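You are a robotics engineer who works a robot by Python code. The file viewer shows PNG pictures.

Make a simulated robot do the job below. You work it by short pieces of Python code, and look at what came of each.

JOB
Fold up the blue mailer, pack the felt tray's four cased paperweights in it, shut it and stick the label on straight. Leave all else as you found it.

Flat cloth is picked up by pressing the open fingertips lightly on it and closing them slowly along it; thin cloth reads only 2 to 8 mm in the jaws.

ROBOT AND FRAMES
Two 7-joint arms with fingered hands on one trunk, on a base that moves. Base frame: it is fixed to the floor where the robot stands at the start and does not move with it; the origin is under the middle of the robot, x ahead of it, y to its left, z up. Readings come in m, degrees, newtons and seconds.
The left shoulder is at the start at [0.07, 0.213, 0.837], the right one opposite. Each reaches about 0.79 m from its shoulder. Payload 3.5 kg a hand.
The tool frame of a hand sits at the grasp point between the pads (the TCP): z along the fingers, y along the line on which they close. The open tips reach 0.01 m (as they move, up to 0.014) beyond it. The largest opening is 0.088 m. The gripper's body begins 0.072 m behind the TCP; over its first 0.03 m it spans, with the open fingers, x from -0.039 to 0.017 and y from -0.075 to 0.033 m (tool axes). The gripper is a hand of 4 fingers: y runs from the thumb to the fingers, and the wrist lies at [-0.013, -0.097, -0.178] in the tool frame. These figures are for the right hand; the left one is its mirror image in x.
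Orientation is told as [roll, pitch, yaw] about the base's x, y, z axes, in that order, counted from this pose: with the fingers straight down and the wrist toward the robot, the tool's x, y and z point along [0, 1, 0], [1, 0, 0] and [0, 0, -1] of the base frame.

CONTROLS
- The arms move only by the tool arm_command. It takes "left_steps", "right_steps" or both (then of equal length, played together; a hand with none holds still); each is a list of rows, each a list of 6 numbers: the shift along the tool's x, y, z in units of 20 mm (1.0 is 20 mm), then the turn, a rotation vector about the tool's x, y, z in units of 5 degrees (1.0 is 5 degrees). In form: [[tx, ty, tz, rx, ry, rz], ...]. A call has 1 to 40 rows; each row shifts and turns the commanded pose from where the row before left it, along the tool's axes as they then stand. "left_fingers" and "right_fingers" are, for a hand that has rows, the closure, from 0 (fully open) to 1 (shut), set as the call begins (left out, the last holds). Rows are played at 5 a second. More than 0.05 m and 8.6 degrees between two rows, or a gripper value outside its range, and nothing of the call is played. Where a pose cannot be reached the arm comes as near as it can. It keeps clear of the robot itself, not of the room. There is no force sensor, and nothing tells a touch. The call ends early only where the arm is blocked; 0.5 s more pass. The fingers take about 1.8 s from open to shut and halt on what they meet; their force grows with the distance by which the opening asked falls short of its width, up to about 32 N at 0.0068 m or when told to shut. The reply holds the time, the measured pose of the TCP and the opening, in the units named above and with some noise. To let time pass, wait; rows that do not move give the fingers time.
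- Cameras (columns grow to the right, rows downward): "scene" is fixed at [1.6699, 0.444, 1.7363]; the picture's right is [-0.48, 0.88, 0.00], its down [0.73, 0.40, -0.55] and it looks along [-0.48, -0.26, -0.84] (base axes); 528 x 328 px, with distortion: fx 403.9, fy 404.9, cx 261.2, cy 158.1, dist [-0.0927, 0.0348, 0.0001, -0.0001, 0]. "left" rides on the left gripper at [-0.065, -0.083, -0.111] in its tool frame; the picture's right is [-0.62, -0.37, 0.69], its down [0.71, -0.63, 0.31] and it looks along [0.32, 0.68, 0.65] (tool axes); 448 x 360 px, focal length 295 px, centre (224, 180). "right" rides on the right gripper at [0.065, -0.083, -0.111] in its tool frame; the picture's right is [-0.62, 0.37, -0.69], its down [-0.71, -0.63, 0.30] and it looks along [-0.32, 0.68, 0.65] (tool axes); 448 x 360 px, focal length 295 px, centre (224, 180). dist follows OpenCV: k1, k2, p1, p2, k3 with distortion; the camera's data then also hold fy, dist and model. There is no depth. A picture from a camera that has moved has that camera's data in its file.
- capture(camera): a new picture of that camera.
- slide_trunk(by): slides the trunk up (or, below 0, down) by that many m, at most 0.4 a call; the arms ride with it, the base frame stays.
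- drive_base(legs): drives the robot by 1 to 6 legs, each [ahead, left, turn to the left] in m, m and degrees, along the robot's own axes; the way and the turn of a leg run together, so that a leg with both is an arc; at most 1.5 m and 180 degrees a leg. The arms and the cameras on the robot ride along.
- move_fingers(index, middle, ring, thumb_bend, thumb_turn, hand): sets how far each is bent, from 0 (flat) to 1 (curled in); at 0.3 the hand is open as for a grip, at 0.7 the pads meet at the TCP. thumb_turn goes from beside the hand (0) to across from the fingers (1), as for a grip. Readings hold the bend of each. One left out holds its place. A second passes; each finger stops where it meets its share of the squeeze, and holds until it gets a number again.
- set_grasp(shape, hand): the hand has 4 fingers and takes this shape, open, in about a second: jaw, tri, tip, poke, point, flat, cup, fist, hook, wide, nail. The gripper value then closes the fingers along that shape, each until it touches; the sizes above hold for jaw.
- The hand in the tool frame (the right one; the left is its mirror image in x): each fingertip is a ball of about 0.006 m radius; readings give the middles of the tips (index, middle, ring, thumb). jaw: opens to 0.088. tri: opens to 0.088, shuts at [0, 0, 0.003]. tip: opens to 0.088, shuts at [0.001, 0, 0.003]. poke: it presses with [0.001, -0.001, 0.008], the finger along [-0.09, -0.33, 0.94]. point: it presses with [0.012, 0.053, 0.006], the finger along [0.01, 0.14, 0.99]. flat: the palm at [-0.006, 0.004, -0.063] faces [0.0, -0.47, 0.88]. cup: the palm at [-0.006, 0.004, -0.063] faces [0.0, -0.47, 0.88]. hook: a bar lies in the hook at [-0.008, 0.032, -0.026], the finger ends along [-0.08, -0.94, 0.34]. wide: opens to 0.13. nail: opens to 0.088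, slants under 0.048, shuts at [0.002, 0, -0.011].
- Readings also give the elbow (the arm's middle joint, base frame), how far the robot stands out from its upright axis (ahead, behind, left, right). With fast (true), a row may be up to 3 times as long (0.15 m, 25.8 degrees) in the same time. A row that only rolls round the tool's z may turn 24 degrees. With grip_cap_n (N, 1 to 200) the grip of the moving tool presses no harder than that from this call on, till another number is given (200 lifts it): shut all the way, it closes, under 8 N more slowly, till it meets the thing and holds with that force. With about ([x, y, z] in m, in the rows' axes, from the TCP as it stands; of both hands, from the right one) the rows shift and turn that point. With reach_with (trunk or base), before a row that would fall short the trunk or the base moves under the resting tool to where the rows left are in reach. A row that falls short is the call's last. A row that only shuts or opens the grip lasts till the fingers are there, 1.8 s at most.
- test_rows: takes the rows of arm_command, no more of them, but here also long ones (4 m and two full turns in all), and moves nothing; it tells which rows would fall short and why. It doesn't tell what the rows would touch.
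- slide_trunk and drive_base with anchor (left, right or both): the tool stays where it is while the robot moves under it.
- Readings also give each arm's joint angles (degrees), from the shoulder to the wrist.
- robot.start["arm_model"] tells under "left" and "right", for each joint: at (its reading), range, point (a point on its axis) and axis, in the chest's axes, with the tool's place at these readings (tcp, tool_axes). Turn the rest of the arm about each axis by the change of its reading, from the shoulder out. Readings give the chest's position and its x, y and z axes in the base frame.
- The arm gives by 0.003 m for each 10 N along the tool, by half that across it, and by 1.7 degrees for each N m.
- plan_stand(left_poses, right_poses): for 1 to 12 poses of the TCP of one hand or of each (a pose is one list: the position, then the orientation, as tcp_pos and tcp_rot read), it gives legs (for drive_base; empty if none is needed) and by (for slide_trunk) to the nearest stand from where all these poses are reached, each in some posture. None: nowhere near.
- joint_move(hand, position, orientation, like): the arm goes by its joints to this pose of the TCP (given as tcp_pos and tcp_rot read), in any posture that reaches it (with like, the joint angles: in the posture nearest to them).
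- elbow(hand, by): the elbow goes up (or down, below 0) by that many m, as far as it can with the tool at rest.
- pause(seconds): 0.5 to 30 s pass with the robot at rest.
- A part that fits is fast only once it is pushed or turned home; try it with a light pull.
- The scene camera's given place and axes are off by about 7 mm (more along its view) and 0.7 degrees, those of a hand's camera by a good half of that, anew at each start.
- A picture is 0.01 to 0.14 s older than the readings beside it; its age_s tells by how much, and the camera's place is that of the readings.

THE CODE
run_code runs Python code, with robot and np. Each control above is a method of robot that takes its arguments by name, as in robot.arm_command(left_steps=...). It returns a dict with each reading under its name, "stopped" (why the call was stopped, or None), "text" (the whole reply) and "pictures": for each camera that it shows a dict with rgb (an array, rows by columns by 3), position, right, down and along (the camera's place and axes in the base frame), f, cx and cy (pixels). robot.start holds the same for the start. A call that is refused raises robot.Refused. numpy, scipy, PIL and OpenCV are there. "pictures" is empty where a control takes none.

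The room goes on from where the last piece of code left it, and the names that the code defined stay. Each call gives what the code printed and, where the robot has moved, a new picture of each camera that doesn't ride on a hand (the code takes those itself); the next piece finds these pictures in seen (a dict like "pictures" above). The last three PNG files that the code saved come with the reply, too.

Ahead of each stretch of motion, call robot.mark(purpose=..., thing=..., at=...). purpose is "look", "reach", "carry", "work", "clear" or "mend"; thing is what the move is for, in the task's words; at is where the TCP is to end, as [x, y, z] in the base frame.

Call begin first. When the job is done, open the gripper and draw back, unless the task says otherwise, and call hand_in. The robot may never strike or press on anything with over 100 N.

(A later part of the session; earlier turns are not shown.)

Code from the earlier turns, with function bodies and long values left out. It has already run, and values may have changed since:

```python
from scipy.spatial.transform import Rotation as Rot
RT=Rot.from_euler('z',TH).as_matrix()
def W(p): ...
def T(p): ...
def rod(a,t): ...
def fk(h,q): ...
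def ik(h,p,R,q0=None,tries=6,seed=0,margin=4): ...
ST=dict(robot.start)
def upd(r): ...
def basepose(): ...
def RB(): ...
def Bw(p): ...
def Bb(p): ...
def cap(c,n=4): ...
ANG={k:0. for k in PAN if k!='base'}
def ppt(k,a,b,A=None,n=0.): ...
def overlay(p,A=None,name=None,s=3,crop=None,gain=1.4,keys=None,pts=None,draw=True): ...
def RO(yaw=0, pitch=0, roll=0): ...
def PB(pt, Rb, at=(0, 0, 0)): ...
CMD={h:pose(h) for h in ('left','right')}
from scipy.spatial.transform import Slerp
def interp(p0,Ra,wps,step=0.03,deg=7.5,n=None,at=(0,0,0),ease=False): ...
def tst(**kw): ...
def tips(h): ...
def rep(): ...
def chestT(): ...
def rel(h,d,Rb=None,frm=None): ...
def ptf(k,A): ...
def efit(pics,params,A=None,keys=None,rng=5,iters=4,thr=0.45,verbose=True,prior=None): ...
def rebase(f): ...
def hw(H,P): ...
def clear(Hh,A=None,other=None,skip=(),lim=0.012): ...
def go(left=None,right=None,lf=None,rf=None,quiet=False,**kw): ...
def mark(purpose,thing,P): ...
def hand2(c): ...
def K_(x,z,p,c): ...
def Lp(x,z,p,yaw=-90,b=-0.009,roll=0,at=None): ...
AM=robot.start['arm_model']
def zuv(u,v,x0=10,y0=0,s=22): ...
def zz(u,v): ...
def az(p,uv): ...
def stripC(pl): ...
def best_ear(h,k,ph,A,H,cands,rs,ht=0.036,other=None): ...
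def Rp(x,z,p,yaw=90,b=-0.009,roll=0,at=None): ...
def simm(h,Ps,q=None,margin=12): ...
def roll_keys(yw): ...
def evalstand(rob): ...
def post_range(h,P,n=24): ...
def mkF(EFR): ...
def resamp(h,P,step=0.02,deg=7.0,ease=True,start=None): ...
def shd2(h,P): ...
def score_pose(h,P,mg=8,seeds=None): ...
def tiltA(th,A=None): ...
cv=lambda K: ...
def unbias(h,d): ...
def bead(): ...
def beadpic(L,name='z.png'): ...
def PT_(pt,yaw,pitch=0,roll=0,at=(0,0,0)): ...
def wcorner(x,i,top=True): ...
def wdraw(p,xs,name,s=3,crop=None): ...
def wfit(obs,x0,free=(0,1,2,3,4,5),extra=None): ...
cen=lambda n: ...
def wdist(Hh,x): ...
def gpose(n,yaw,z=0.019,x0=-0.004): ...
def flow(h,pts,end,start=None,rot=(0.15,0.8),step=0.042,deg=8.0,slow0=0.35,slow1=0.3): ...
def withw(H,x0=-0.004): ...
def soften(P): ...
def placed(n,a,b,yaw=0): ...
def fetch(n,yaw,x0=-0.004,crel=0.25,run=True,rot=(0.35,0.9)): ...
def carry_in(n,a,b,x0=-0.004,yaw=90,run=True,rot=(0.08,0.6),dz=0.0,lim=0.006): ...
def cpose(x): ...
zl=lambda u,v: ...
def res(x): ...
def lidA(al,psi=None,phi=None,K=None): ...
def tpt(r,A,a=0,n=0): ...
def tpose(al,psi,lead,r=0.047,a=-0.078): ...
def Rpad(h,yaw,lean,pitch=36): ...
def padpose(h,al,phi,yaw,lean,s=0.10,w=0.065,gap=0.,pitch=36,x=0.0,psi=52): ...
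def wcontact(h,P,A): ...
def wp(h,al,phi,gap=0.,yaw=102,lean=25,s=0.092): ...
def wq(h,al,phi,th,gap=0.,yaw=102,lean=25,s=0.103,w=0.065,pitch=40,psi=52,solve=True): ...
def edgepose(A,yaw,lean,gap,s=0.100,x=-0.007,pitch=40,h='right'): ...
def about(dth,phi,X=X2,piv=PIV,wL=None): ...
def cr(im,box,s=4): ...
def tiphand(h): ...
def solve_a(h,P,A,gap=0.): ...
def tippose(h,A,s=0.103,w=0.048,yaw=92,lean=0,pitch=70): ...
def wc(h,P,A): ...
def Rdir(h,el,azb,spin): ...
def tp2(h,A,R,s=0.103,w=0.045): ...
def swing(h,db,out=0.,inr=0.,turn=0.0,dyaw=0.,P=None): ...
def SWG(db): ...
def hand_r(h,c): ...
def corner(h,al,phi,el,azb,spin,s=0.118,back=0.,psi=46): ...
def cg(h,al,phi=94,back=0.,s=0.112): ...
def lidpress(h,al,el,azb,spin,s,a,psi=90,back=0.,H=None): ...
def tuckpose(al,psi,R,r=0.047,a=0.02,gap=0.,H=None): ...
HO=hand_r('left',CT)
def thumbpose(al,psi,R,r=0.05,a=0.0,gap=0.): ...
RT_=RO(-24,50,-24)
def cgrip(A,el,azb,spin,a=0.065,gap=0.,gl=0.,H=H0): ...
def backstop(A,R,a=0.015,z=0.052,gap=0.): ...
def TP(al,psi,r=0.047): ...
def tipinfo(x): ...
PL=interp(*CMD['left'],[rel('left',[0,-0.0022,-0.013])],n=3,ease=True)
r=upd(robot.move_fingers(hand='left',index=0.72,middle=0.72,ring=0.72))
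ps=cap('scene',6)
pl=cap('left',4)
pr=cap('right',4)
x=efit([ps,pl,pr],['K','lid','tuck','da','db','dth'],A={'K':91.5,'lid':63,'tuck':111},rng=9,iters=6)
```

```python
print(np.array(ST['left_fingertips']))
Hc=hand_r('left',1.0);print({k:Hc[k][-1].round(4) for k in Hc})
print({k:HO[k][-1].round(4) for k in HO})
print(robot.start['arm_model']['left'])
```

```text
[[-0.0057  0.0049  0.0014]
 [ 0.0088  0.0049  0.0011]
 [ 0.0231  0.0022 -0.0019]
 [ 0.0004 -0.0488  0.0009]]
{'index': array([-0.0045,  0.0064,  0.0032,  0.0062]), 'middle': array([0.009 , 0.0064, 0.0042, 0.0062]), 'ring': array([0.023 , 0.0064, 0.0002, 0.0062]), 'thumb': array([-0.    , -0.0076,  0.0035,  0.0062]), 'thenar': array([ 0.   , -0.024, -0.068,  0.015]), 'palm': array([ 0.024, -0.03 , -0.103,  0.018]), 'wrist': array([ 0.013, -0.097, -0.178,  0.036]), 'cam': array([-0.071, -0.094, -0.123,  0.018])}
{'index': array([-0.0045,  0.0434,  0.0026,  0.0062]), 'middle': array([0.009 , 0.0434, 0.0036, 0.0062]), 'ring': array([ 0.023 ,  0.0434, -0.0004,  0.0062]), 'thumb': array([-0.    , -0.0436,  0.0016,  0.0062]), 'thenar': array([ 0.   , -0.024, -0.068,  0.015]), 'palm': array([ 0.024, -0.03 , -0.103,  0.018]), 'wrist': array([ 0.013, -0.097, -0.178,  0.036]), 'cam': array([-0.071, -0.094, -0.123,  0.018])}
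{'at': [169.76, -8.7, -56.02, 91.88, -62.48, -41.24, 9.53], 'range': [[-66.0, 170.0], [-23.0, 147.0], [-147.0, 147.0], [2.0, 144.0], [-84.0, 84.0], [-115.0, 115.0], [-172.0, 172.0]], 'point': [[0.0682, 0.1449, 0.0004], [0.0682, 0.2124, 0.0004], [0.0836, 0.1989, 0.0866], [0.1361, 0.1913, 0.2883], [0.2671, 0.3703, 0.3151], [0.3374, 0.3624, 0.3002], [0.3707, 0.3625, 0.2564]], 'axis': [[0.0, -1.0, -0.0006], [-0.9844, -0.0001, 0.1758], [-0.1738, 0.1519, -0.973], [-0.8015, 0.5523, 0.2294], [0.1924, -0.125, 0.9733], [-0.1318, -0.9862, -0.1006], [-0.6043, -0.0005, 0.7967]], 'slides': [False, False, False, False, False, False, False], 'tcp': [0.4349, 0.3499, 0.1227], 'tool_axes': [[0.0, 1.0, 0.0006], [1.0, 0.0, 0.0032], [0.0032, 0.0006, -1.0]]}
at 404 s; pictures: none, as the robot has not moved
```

```python
rebase({k:x[k] for k in ('da','db','dth')});ANG.update({'K':91.3,'lid':65.7,'tuck':107.})
HL=hand_r('left',1.0);H0=hand_r('left',0.04)
HL['thumb']=H0['thumb'];HL['thenar']=H0['thenar']
for k in ('index','middle','ring'): HL[k][:,:3]+=np.linspace(0,1,len(HL[k]))[:,None]*np.array([0,-0.0015,-0.002])
FT=np.array(ST['left_fingertips'])
def lidpose(al,R,s=0.126,a=0.022,back=0.,K=91):
    A={**ANG,**lidA(al,None,88,K)};Rl,tl=ptf('lid',A);ft=FT[:3]@R.T;nl=-Rl[:,2];i=np.argmin(ft@nl)
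    M=np.array([nl,Rl[:,1],[1,0,0]]);b=np.array([nl@tl+0.0062+back-nl@ft[i],Rl[:,1]@tl+0.151+s-Rl[:,1]@ft[0],a-ft[0][0]])
    A['tuck']=90+al*0.62
    return PB(np.linalg.solve(M,b),R),A,((ft@nl-(ft@nl).min())*1e3).round(1)
Rl,tl=ptf('lid',ANG);print(((tips('left')-tl)@Rl-[0,0.151,0]).round(4))
for yaw,pit,rol in [(-24,50,-24),(-24,35,-15),(-20,30,-10),(-15,25,-8),(-25,25,-8),(-30,25,-10),(-30,20,-5),(-20,15,-5)]:
    R=RO(yaw,pit,rol);out=[]
    for al in (23,15,8,0):
        P,A,dz=lidpose(al,R,s=0.135,a=0.028);c=clear(hw(HL,P),A,lim=0.015,skip=[(k,'lid') for k in ('index','middle','ring')]+[(k,'tuck') for k in ('index','middle','ring')]);s=simm('left',[P])[0]
        print((yaw,pit,rol),al,dz,c,round(s[0],4),s[1].round(0),'thumb',(Bb(P[0]+P[1]@FT[3])*1e3).round(0))
```

```text
[[ 0.0307  0.133  -0.0114]
 [ 0.0202  0.123  -0.0117]
 [ 0.0074  0.1156 -0.0105]
 [ 0.012   0.142   0.0386]]
(-24, 50, -24) 23 [0.9 1.2 0. ] {'thumb-F': 12.3, 'thumb-tuck': -3.0, 'thenar-tuck': 14.0} 0.0001 [  49.   37.   43.  109.  -71.    2. -124.] thumb [  9. -74.  94.]
(-24, 50, -24) 15 [3.3 2.3 0. ] {'thumb-F': -1.4, 'thumb-lid': 14.9, 'thumb-tuck': -0.6, 'thenar-tuck': 14.9} 0.0 [  47.   35.   43.  105.  -72.    1. -123.] thumb [  9. -81.  79.]
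(-24, 50, -24) 8 [5.4 3.1 0. ] {'thumb-F': 0.9, 'thumb-lid': 13.9, 'thumb-tuck': 1.9} 0.0001 [  44.   35.   45.  102.  -72.   -1. -123.] thumb [  9. -85.  65.]
(-24, 50, -24) 0 [7.7 4.  0. ] {'thumb-F': 4.0, 'thumb-lid': 13.7, 'thumb-tuck': 5.2, 'wrist-disp': 1.7} 0.0 [  41.   34.   46.   97.  -72.   -2. -121.] thumb [  9. -88.  49.]
(-24, 35, -15) 23 [0.  0.3 0. ] {'thumb-tuck': 7.9} 0.0 [  54.   38.   44.  123.  -66.   26. -134.] thumb [  5. -84. 104.]
(-24, 35, -15) 15 [1.8 1.  0. ] {'thumb-F': 12.6, 'thumb-tuck': 9.8} 0.0 [  51.   37.   44.  120.  -67.   24. -134.] thumb [  5. -90.  88.]
(-24, 35, -15) 8 [3.3 1.6 0. ] {'thumb-F': 11.0, 'thumb-tuck': 11.8} 0.0 [  49.   36.   44.  117.  -67.   23. -133.] thumb [  5. -95.  74.]
(-24, 35, -15) 0 [5.  2.2 0. ] {'index-F': 13.2, 'thumb-F': 13.1, 'thumb-tuck': 14.3} 0.0 [  47.   35.   44.  113.  -67.   21. -131.] thumb [  5. -97.  57.]
(-20, 30, -10) 23 [0.  0.6 0.7] {'thumb-tuck': 12.6} 0.0003 [  47.   35.   51.  127.  -72.   38. -147.] thumb [  6. -88. 109.]
(-20, 30, -10) 15 [0.6 0.2 0. ] {'thumb-tuck': 14.5} 0.0 [  45.   34.   51.  124.  -72.   36. -147.] thumb [  6. -95.  92.]
(-20, 30, -10) 8 [1.7 0.6 0. ] {} 0.0 [  43.   34.   50.  121.  -72.   34. -145.] thumb [  6. -99.  77.]
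(-20, 30, -10) 0 [2.9 0.9 0. ] {'index-F': 11.9} 0.0002 [  42.   33.   49.  117.  -72.   33. -142.] thumb [   6. -102.   59.]
(-15, 25, -8) 23 [0.  0.3 0.5] {} 0.0001 [  42.   30.   56.  128.  -82.   48. -160.] thumb [ 10. -92. 113.]
(-15, 25, -8) 15 [0.4 0.  0. ] {} 0.0 [  32.   34.   67.  126.  -72.   43. -160.] thumb [ 10. -99.  96.]
(-15, 25, -8) 8 [1.  0.1 0. ] {} 0.0003 [  32.   33.   65.  123.  -72.   41. -157.] thumb [  10. -103.   80.]
(-15, 25, -8) 0 [1.8 0.3 0. ] {'index-F': 11.2, 'middle-F': 14.2} 0.0001 [  33.   32.   62.  119.  -72.   40. -152.] thumb [  10. -106.   62.]
(-25, 25, -8) 23 [0.  1.2 2.4] {'thumb-tuck': 13.2} 0.0 [  57.   35.   47.  129.  -63.   45. -139.] thumb [  2. -88. 113.]
(-25, 25, -8) 15 [0.  0.2 0.9] {'thumb-tuck': 15.0} 0.0002 [  54.   35.   47.  126.  -64.   42. -139.] thumb [  2. -95.  95.]
(-25, 25, -8) 8 [0.6 0.  0.2] {} 0.0001 [  52.   34.   46.  123.  -64.   40. -139.] thumb [  2. -99.  80.]
(-25, 25, -8) 0 [1.8 0.3 0. ] {'index-F': 11.4} 0.0001 [  50.   33.   46.  120.  -64.   38. -137.] thumb [   2. -102.   62.]
(-30, 25, -10) 23 [0.  1.3 2.6] {'thumb-tuck': 10.7} 0.0 [  65.   38.   43.  128.  -51.   39. -126.] thumb [ -1. -86. 113.]
(-30, 25, -10) 15 [0.  0.1 0.7] {'thumb-tuck': 12.5} 0.0002 [  61.   37.   43.  126.  -54.   37. -128.] thumb [ -1. -93.  95.]
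(-30, 25, -10) 8 [0.9 0.  0. ] {'thumb-tuck': 14.0} 0.0001 [  59.   36.   42.  123.  -55.   35. -128.] thumb [ -1. -97.  80.]
(-30, 25, -10) 0 [2.7 0.7 0. ] {'index-F': 12.0, 'thumb-F': 14.6} 0.0001 [  57.   35.   42.  119.  -55.   34. -127.] thumb [ -1. -99.  63.]
(-30, 20, -5) 23 [0.  2.1 4.5] {'thumb-tuck': 13.1} 0.0002 [  66.   35.   45.  131.  -49.   51. -128.] thumb [ -3. -87. 117.]
(-30, 20, -5) 15 [0.  1.1 2.9] {'thumb-tuck': 14.6} 0.0001 [  62.   35.   45.  128.  -52.   48. -131.] thumb [ -3. -94. 100.]
(-30, 20, -5) 8 [0.  0.1 1.5] {} 0.0 [  59.   34.   45.  125.  -54.   46. -131.] thumb [ -3. -99.  84.]
(-30, 20, -5) 0 [0.9 0.  0.7] {'index-F': 11.0} 0.0 [  57.   33.   44.  122.  -54.   44. -131.] thumb [  -3. -101.   66.]
(-20, 15, -5) 23 [0.  1.2 2.9] {} 0.0002 [  57.   31.   52.  131.  -63.   64. -140.] thumb [  5. -93. 122.]
(-20, 15, -5) 15 [0.  0.4 1.9] {} 0.0001 [  54.   31.   52.  129.  -65.   62. -142.] thumb [   5. -100.  104.]
(-20, 15, -5) 8 [0.2 0.  1.3] {} 0.0001 [  52.   30.   51.  126.  -65.   59. -141.] thumb [   5. -105.   89.]
(-20, 15, -5) 0 [0.9 0.  1. ] {'index-F': 10.9, 'middle-F': 14.7} 0.0001 [  51.   30.   50.  123.  -63.   57. -138.] thumb [   5. -107.   71.]
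at 404 s; pictures: none, as the robot has not moved
```

```python
Ra=RT_;Rb_=RO(-24,32,-12);sl=Slerp([0,1],Rot.from_matrix([Ra,Rb_]))
P0,_,_=lidpose(23.6,Ra,s=0.133,a=0.030);print('model-cmd',((Bb(P0[0])-Bb(CMD['left'][0]))*1e3).round(1))
PL=[];AA=[]
for al,t in [(22.5,0.17),(20.5,0.42),(18,0.68),(15,0.9),(11.5,1),(8,1),(5,1),(3,1)]:
    P,A,dz=lidpose(al,sl(t).as_matrix(),s=0.133,a=0.029);PL.append(P);AA.append(A)
    print(al,clear(hw(HL,P),A,lim=0.012,skip=[(k,'lid') for k in ('index','middle','ring')]+[(k,'tuck') for k in ('index','middle','ring')]))
if tst(left=PL):
    mark('work','the mailer lid (press it down, tuck sliding in)',PL)
    go(left=PL)
    ps=cap('scene',6);pl=cap('left',4);pr=cap('right',4)
    x=efit([ps,pl,pr],['K','lid','da','db','dth'],A={'K':91,'lid':86,'tuck':92},rng=7,iters=6)
    tipinfo(x)
    overlay(ps,x,'s.png',5,(120,40,400,280),draw=False);overlay(pl,x,'l.png',3,draw=False,gain=2);overlay(pr,x,'r.png',3,draw=False)
```

```text
model-cmd [ 0.8 -0.9 -2.1]
22.5 {'thumb-tuck': -2.5}
20.5 {'thumb-F': 11.7, 'thumb-tuck': 1.3}
18 {'thumb-F': 11.6, 'thumb-tuck': 5.2}
15 {'thumb-F': 11.6, 'thumb-tuck': 8.6}
11.5 {'thumb-F': 10.9, 'thumb-tuck': 10.6}
8 {'thumb-F': 10.8, 'thumb-tuck': 11.5}
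5 {'thumb-F': 11.4}
3 {'thumb-F': 11.9}
every row is in reach
left tcp [ 0.0223 -0.0607  0.092 ] err mm [ 0.4 -1.6  0.6] deg [ 0.2  0.1 -0.4] gap 0.031 bend [0.72, 0.71, 0.72, 0.39, 1.0] 
   tips [[28.4, -61.1, 92.3], [17.1, -52.0, 92.2], [3.0, -48.8, 91.8], [5.0, -92.8, 66.1]] q [48.5, 33.8, 44.2, 116.8, -68.2, 28.0, -135.8] elbow [-0.32 -0.18  0.31]
right tcp [0.0217 0.0852 0.0602] err mm [ 0.8  0.4 -1.5] deg [-0.3 -0.1 -0.1] gap 0.0025 bend [0.68, 0.69, 0.69, 0.68, 1.0] 
   tips [[13.4, 79.2, 61.0], [13.3, 93.4, 57.2], [13.7, 108.0, 54.9], [28.1, 84.4, 55.8]] q [73.4, 16.8, 39.0, 56.4, -27.3, -42.5, -79.5] elbow [ 0.3  -0.01  0.39]
t 406.3 chest z 1.2732
{'K': (88.6, 0.2), 'lid': (89.1, 0.2), 'da': (-0.6, 0.1), 'db': (-4.7, 0.3), 'dth': (-0.2, 0.0)} n [399, 113, 236] med 0.74
alpha 2.3 tip [ -0.9 -58.8  15.5] hinge [ -0.9 -76.3  82.2] F top [ -0.9 -80.7  76.2] thumb in tuck [  6.   11.3 -18.8]
at 406 s; pictures: scene, s.png, l.png, r.png
```

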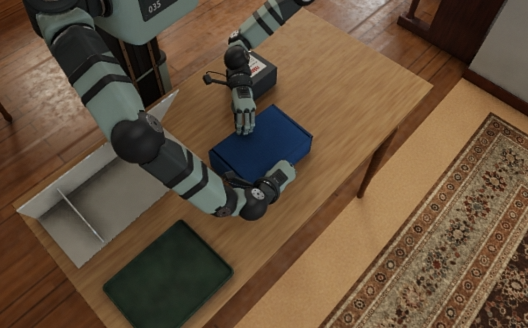

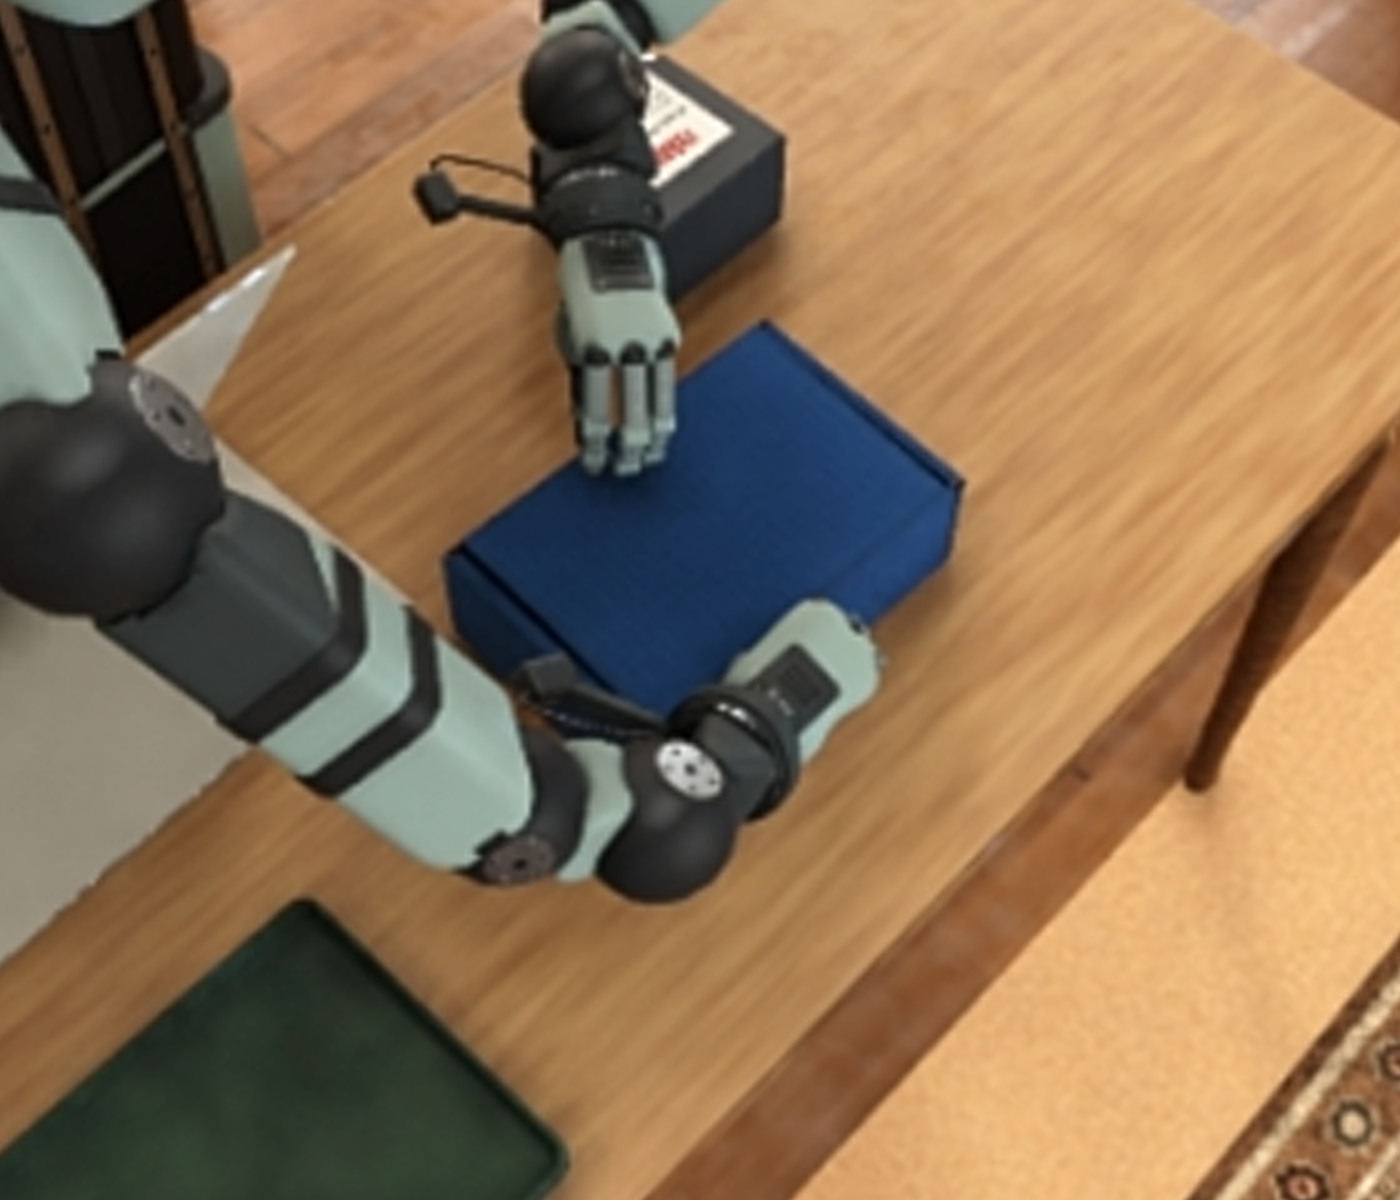

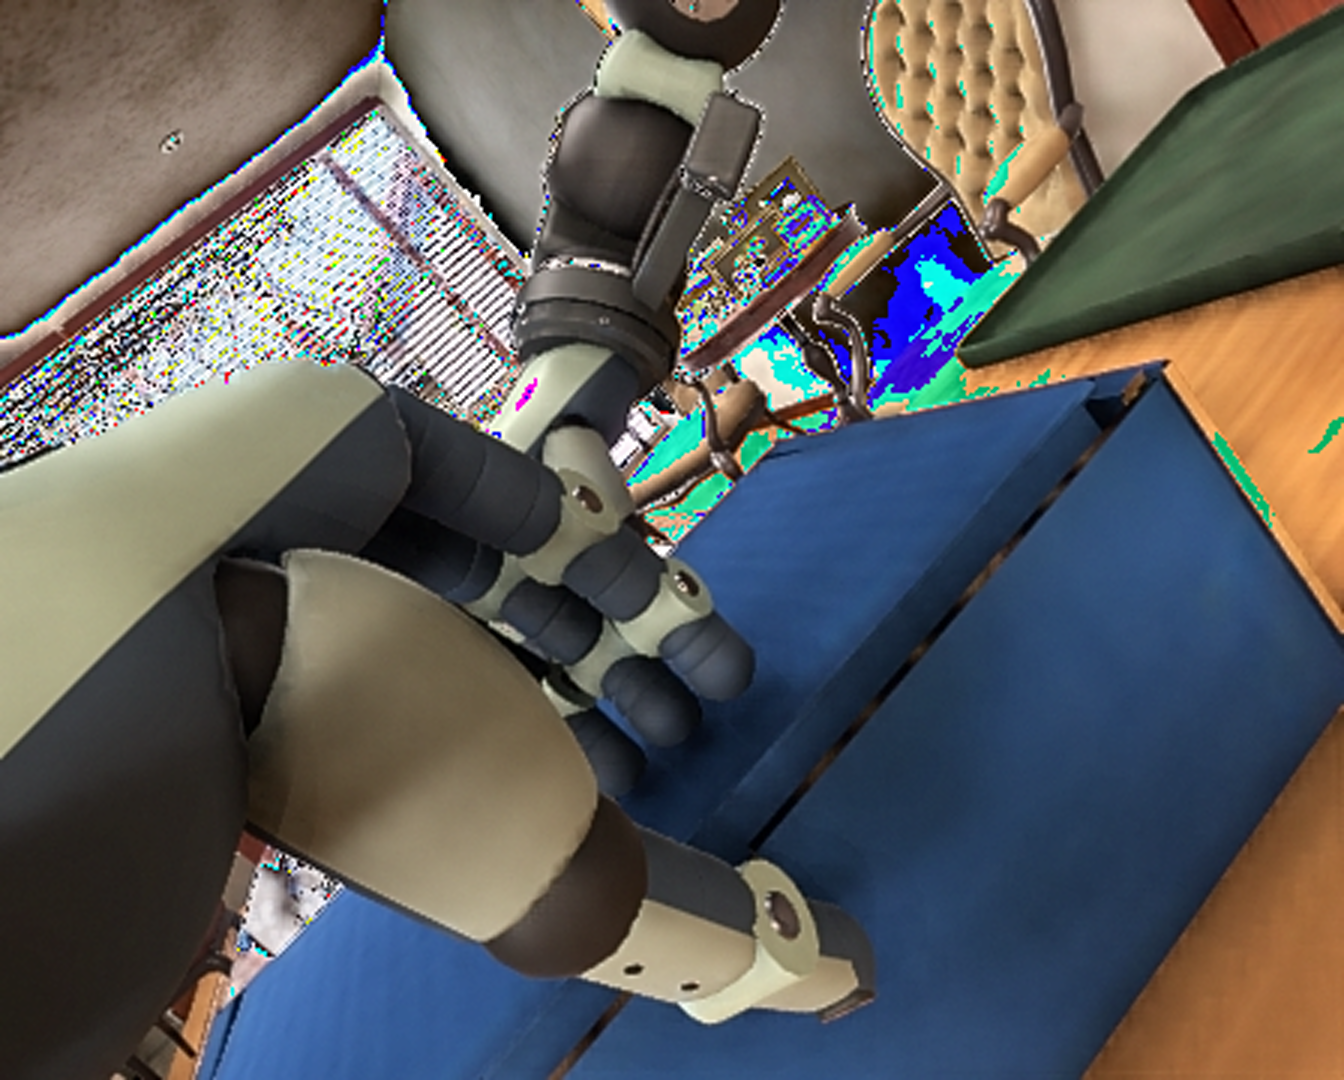

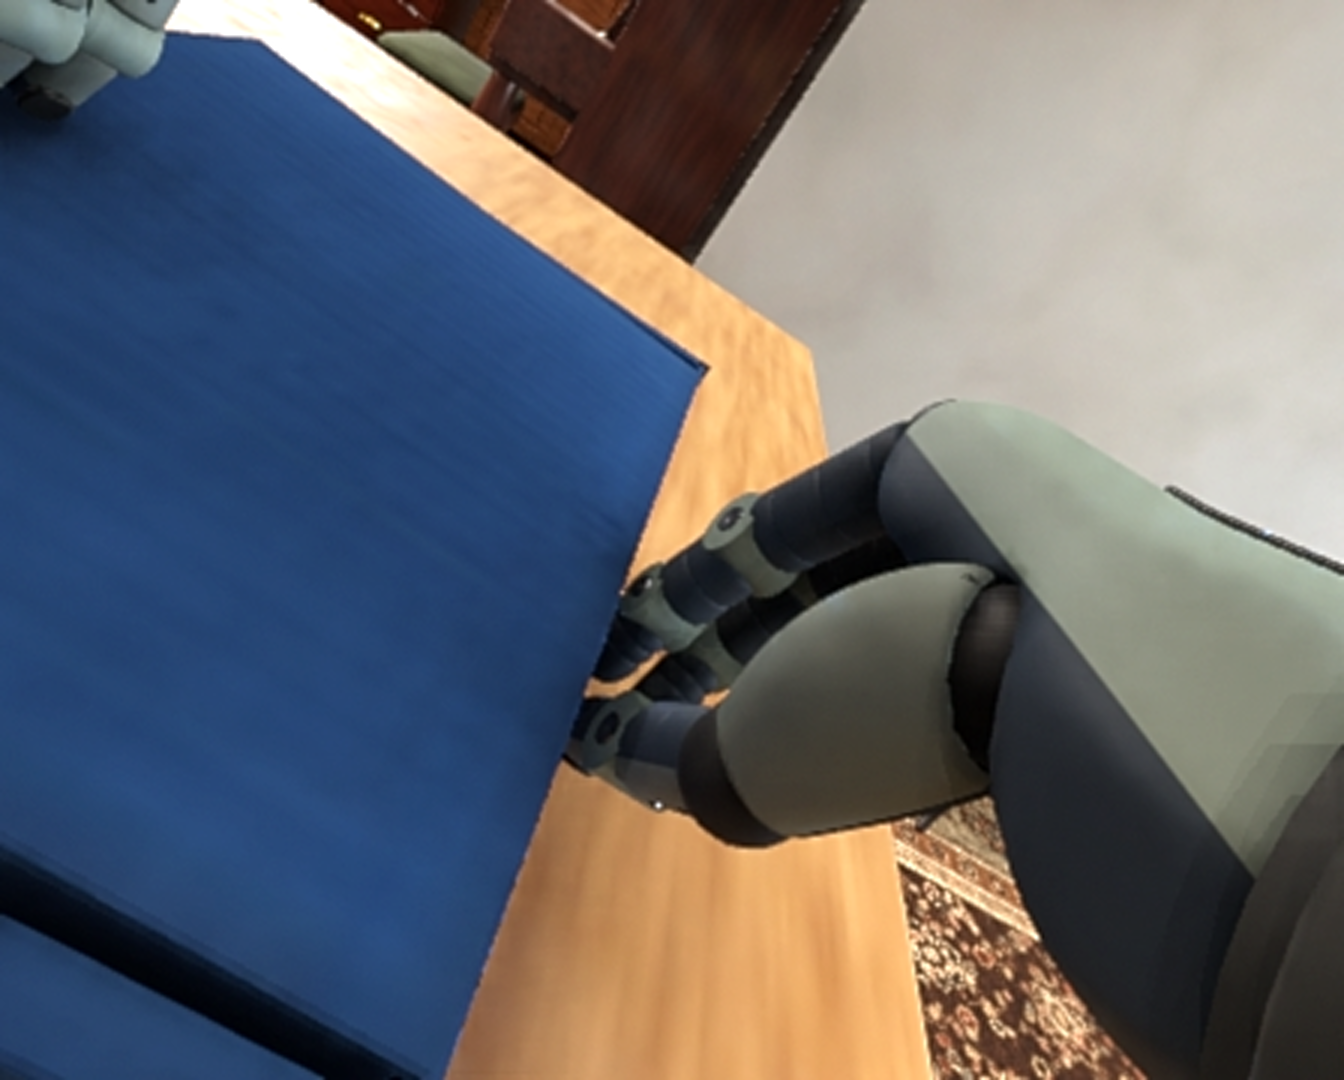

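```python
PL=interp(*CMD['left'],[rel('left',[0,0,-0.011])],n=3,ease=True)
mark('work','the mailer lid (press it home)',PL)
r=go(left=PL)
ps=cap('scene',6);pl=cap('left',4);pr=cap('right',4)
x=efit([ps,pl,pr],['K','F','lid','da','db','dth'],A={'K':91,'lid':89,'tuck':90},rng=5,iters=6)
tipinfo({**x,'tuck':90})
overlay(ps,x,'s.png',5,(120,40,400,280),draw=False);overlay(pl,x,'l.png',3,draw=False,gain=2.0);overlay(pr,x,'r.png',3,draw=False)
```

```text
left tcp [ 0.0229 -0.0606  0.0833] err mm [ 0.9 -1.5  2.9] deg [ 0.4 -0.2 -0.4] gap 0.0316 bend [0.72, 0.72, 0.72, 0.4, 1.0] 
   tips [[28.9, -61.0, 83.7], [15.7, -53.6, 81.6], [3.4, -48.5, 82.4], [5.7, -92.7, 57.2]] q [46.9, 33.5, 45.3, 114.3, -67.2, 26.8, -134.5] elbow [-0.32 -0.19  0.3 ]
right tcp [0.0215 0.0851 0.0604] err mm [ 0.6  0.3 -1.3] deg [-0.3 -0.1 -0.1] gap 0.0029 bend [0.69, 0.69, 0.69, 0.68, 1.0] 
   tips [[13.4, 80.1, 61.4], [13.1, 93.3, 57.4], [13.5, 108.0, 55.1], [27.9, 84.4, 56.0]] q [73.2, 16.8, 39.0, 56.2, -27.3, -42.6, -79.5] elbow [ 0.3  -0.01  0.39]
t 407.5 chest z 1.2736
{'K': (90.8, 0.3), 'F': (89.8, 0.5), 'lid': (89.1, 0.3), 'da': (0.4, 0.2), 'db': (-2.1, 0.3), 'dth': (-0.2, 0.0)} n [324, 113, 150] med 0.75
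alpha 0.1 tip [  0.1 -76.8   7.6] hinge [  0.1 -76.6  76.6] F top [  0.1 -78.3  76.2] thumb in tuck [  5.6  19.4 -14.7]
at 408 s; pictures: scene, s.png, l.png, r.png
```

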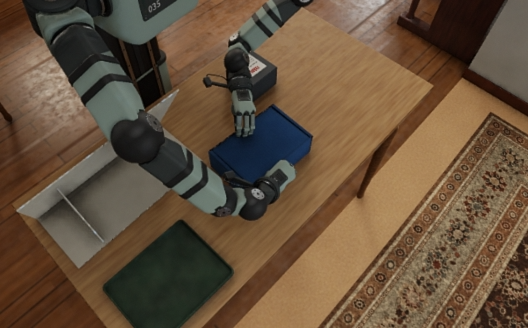

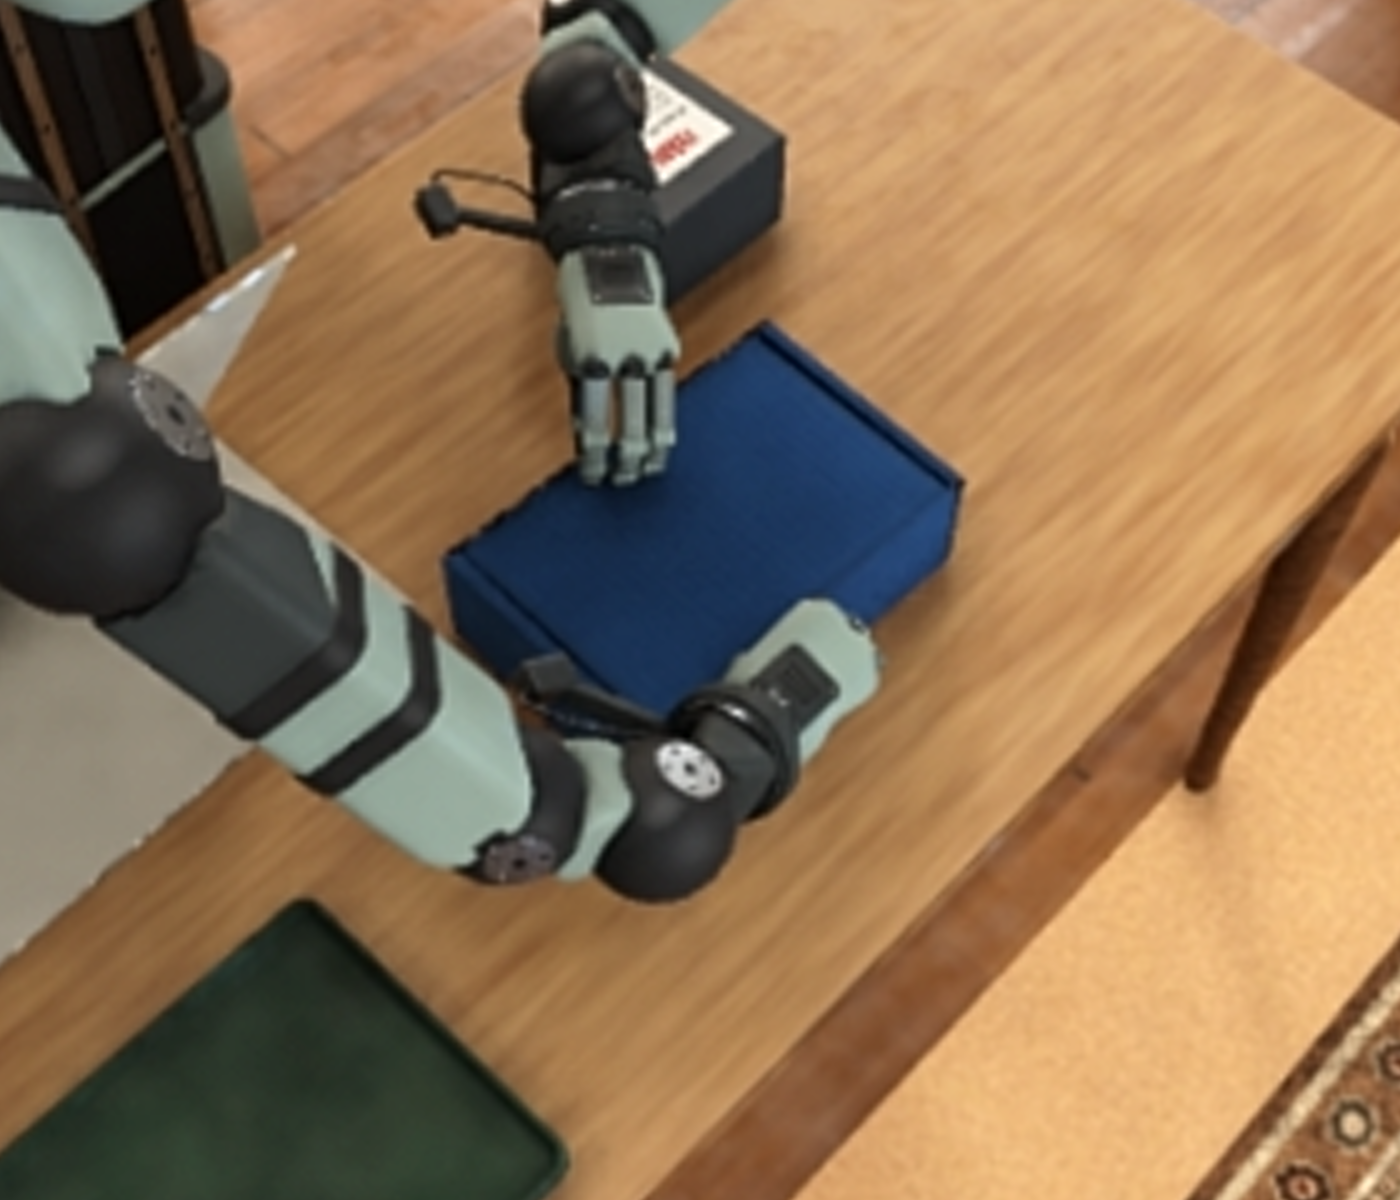

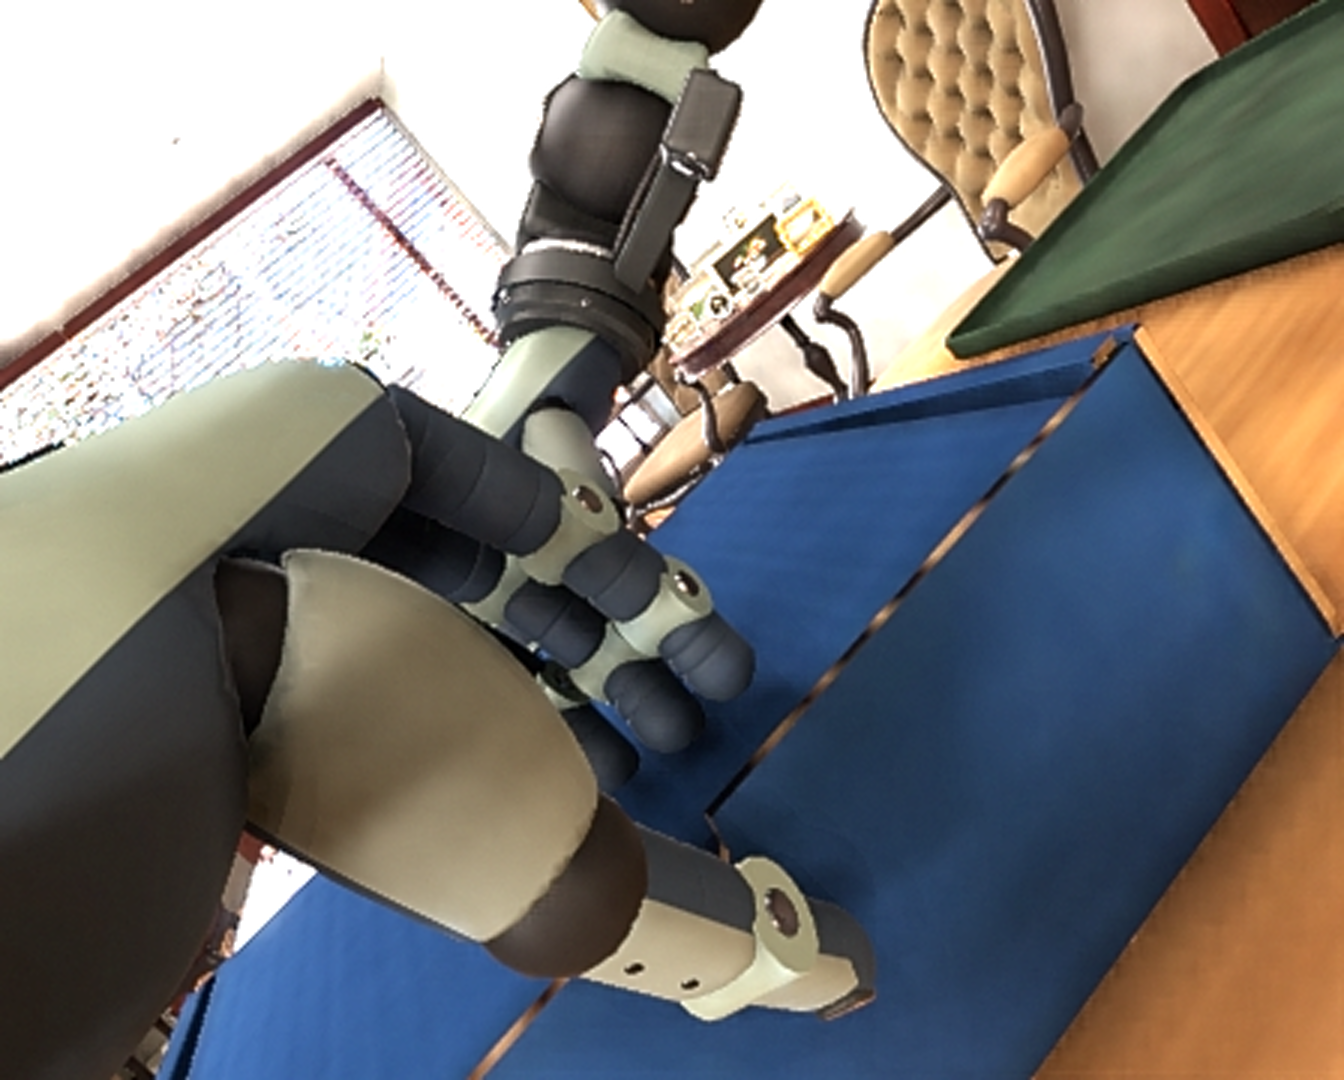

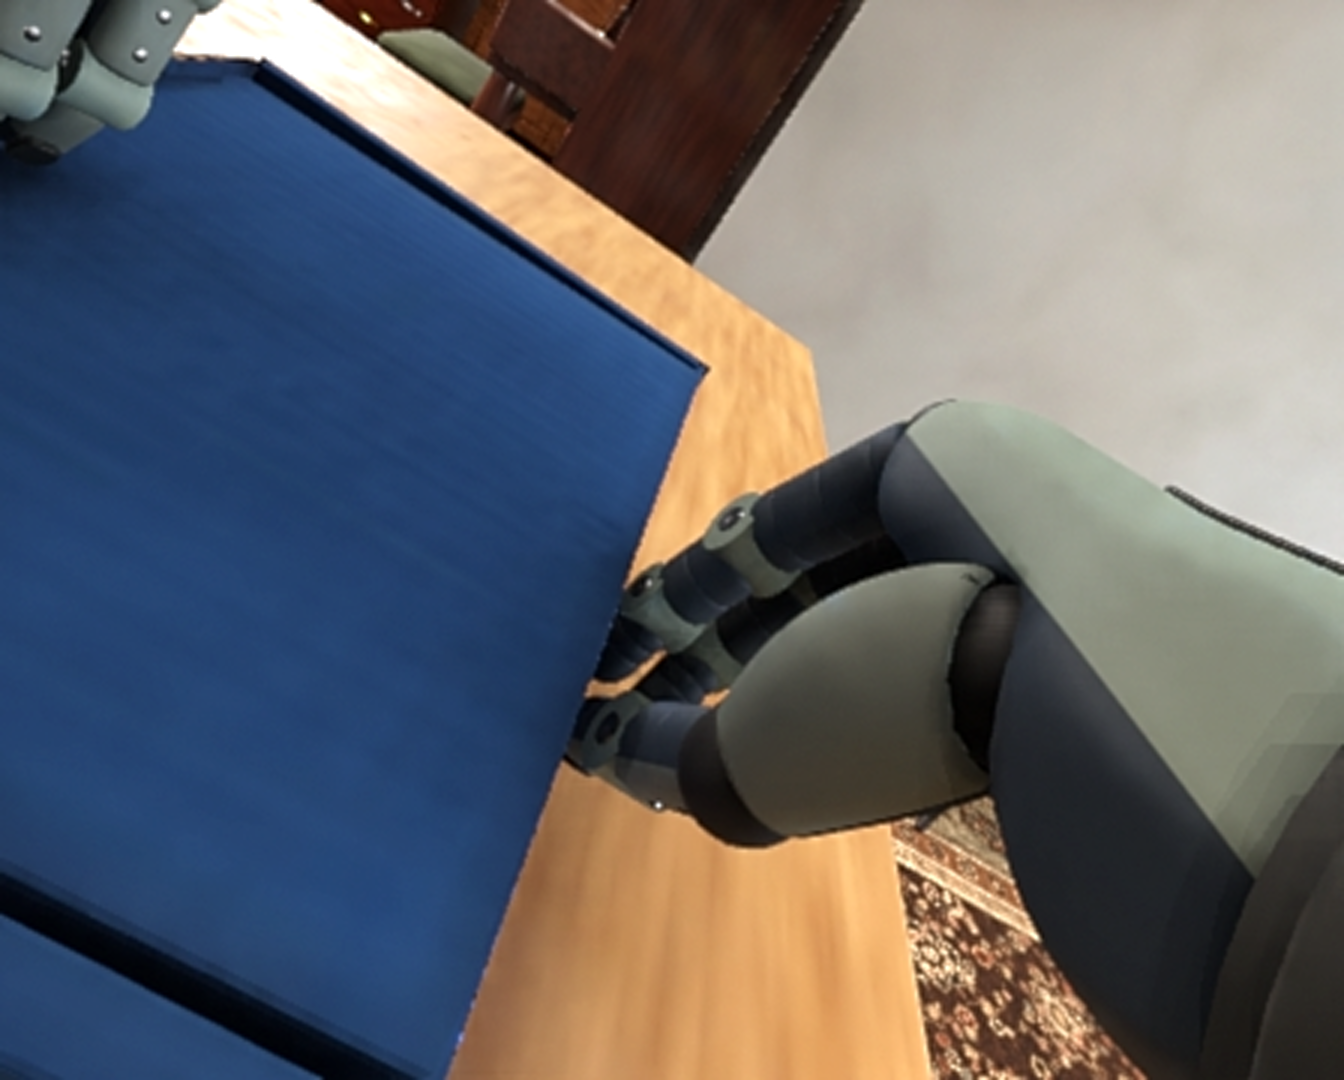

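```python
print(basepose())
```

```text
[ 0.65247871  0.00472238 94.7       ]
at 408 s; pictures: none, as the robot has not moved
```

```python
c0,A0_=chestT();b0=basepose()
def chest_at(u,v,hd,z):
    Rz=rod([0,0,1],np.radians(hd-b0[2]));o0=W([b0[0],b0[1],0]);o1=W([u,v,0]);c=Rz@(c0-o0)+o1;c[2]=z
    return c,Rz@A0_
def sols(h,P,stand,n=8,margin=8):
    c,A=chest_at(*stand);rg=np.array(AM[h]['range']);out=[]
    for s in range(n):
        q0=np.array(ST[h+'_joint angles'])+(np.random.RandomState(s).normal(0,25,7) if s else 0)
        e,q=ik(h,A.T@(P[0]-c),A.T@P[1],q0=q0,tries=1,margin=margin)
        if e<1e-3:
            pts=fk(h,q)[2];out.append((np.minimum(q-rg[:,0],rg[:,1]-q).min(),q,T(c+A@pts[3])))
    return sorted(out,key=lambda o:-o[0])
def labposes(yaw,p=70,tau=20):
    G=PT_([0.411,0.097,0.074],yaw,p)
    Rrel=(RT@np.eye(3)).T@RT@RO(yaw,90)   # tool in label frame once label lies square in the pinch
    Rl=RB()@rod([1,0,0],-np.radians(tau));far=Bw([0.021,0.057,0.079])
    return G,(far+Rl@np.array([0,-0.104,0]),Rl@Rrel)
for stand in [(0.652,0.005,94.7,1.272),(0.652,0.005,94.7,1.18),(0.652,-0.12,94.7,1.2),(0.62,-0.2,90,1.2),(0.62,-0.25,90,1.1)]:
    for yaw in (0,-15,-30,-45):
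        G,L_=labposes(yaw);o=[sols('left',P,stand,5) for P in (G,L_)]
        print(stand,yaw,[(int(s[0][0]),s[0][1].round(0).astype(int).tolist(),s[0][2].round(2).tolist()) if s else None for s in o])
```

```text
(0.652, 0.005, 94.7, 1.272) 0 [None, (8, [-9, 9, 106, 81, -75, -29, -162], [0.41, 0.02, 0.2])]
(0.652, 0.005, 94.7, 1.272) -15 [None, (9, [0, 20, 94, 85, -75, -24, -149], [0.36, 0.06, 0.21])]
(0.652, 0.005, 94.7, 1.272) -30 [None, (9, [10, 26, 84, 84, -74, -25, -134], [0.32, 0.1, 0.22])]
(0.652, 0.005, 94.7, 1.272) -45 [None, (8, [19, 28, 76, 78, -76, -29, -116], [0.31, 0.13, 0.23])]
(0.652, 0.005, 94.7, 1.18) 0 [None, None]
(0.652, 0.005, 94.7, 1.18) -15 [None, None]
(0.652, 0.005, 94.7, 1.18) -30 [None, (10, [19, 35, 76, 112, -73, -14, -150], [0.28, 0.13, 0.16])]
(0.652, 0.005, 94.7, 1.18) -45 [(23, [115, 124, -28, 101, -52, -80, -138], [0.2, -0.11, 0.3]), (8, [33, 38, 63, 107, -75, -18, -130], [0.26, 0.17, 0.19])]
(0.652, -0.12, 94.7, 1.2) 0 [(9, [-43, 37, 132, 105, -74, -46, -147], [0.28, -0.23, 0.23]), (8, [16, 12, 97, 88, -76, -4, -164], [0.39, 0.02, 0.14])]
(0.652, -0.12, 94.7, 1.2) -15 [(9, [-38, 49, 126, 103, -74, -48, -138], [0.23, -0.2, 0.25]), (10, [25, 21, 86, 91, -74, -1, -147], [0.34, 0.05, 0.16])]
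(0.652, -0.12, 94.7, 1.2) -30 [(8, [-28, 58, 117, 99, -75, -51, -129], [0.2, -0.16, 0.26]), (11, [35, 27, 75, 88, -72, -4, -127], [0.31, 0.08, 0.19])]
(0.652, -0.12, 94.7, 1.2) -45 [(8, [-15, 63, 106, 94, -75, -58, -119], [0.18, -0.12, 0.27]), (9, [44, 27, 64, 79, -75, -10, -105], [0.3, 0.11, 0.22])]
(0.62, -0.2, 90, 1.2) 0 [(8, [-31, 35, 125, 106, -76, -35, -153], [0.25, -0.24, 0.2]), (9, [24, 5, 101, 71, -74, 2, -155], [0.4, 0.0, 0.16])]
(0.62, -0.2, 90, 1.2) -15 [(10, [-26, 47, 119, 105, -74, -36, -143], [0.2, -0.21, 0.22]), (12, [33, 15, 88, 75, -72, 5, -136], [0.35, 0.03, 0.18])]
(0.62, -0.2, 90, 1.2) -30 [(9, [-14, 57, 107, 101, -75, -40, -132], [0.17, -0.16, 0.24]), (11, [42, 20, 74, 71, -72, 3, -114], [0.33, 0.06, 0.2])]
(0.62, -0.2, 90, 1.2) -45 [(8, [0, 62, 94, 95, -75, -46, -120], [0.16, -0.12, 0.26]), (10, [47, 19, 66, 60, -74, -6, -92], [0.33, 0.07, 0.22])]
(0.62, -0.25, 90, 1.1) 0 [None, (10, [38, 9, 99, 83, -72, 18, -161], [0.38, 0.01, 0.09])]
(0.62, -0.25, 90, 1.1) -15 [(9, [-12, 63, 108, 129, -74, -21, -154], [0.15, -0.2, 0.17]), (13, [52, 20, 80, 86, -71, 24, -135], [0.33, 0.05, 0.14])]
(0.62, -0.25, 90, 1.1) -30 [(8, [13, 73, 83, 124, -75, -26, -138], [0.13, -0.15, 0.21]), (14, [63, 24, 65, 83, -69, 19, -111], [0.31, 0.07, 0.18])]
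(0.62, -0.25, 90, 1.1) -45 [(8, [45, 75, 53, 116, -76, -33, -123], [0.12, -0.12, 0.24]), (18, [63, 26, 64, 75, -65, 3, -92], [0.3, 0.07, 0.19])]
at 408 s; pictures: none, as the robot has not moved
```

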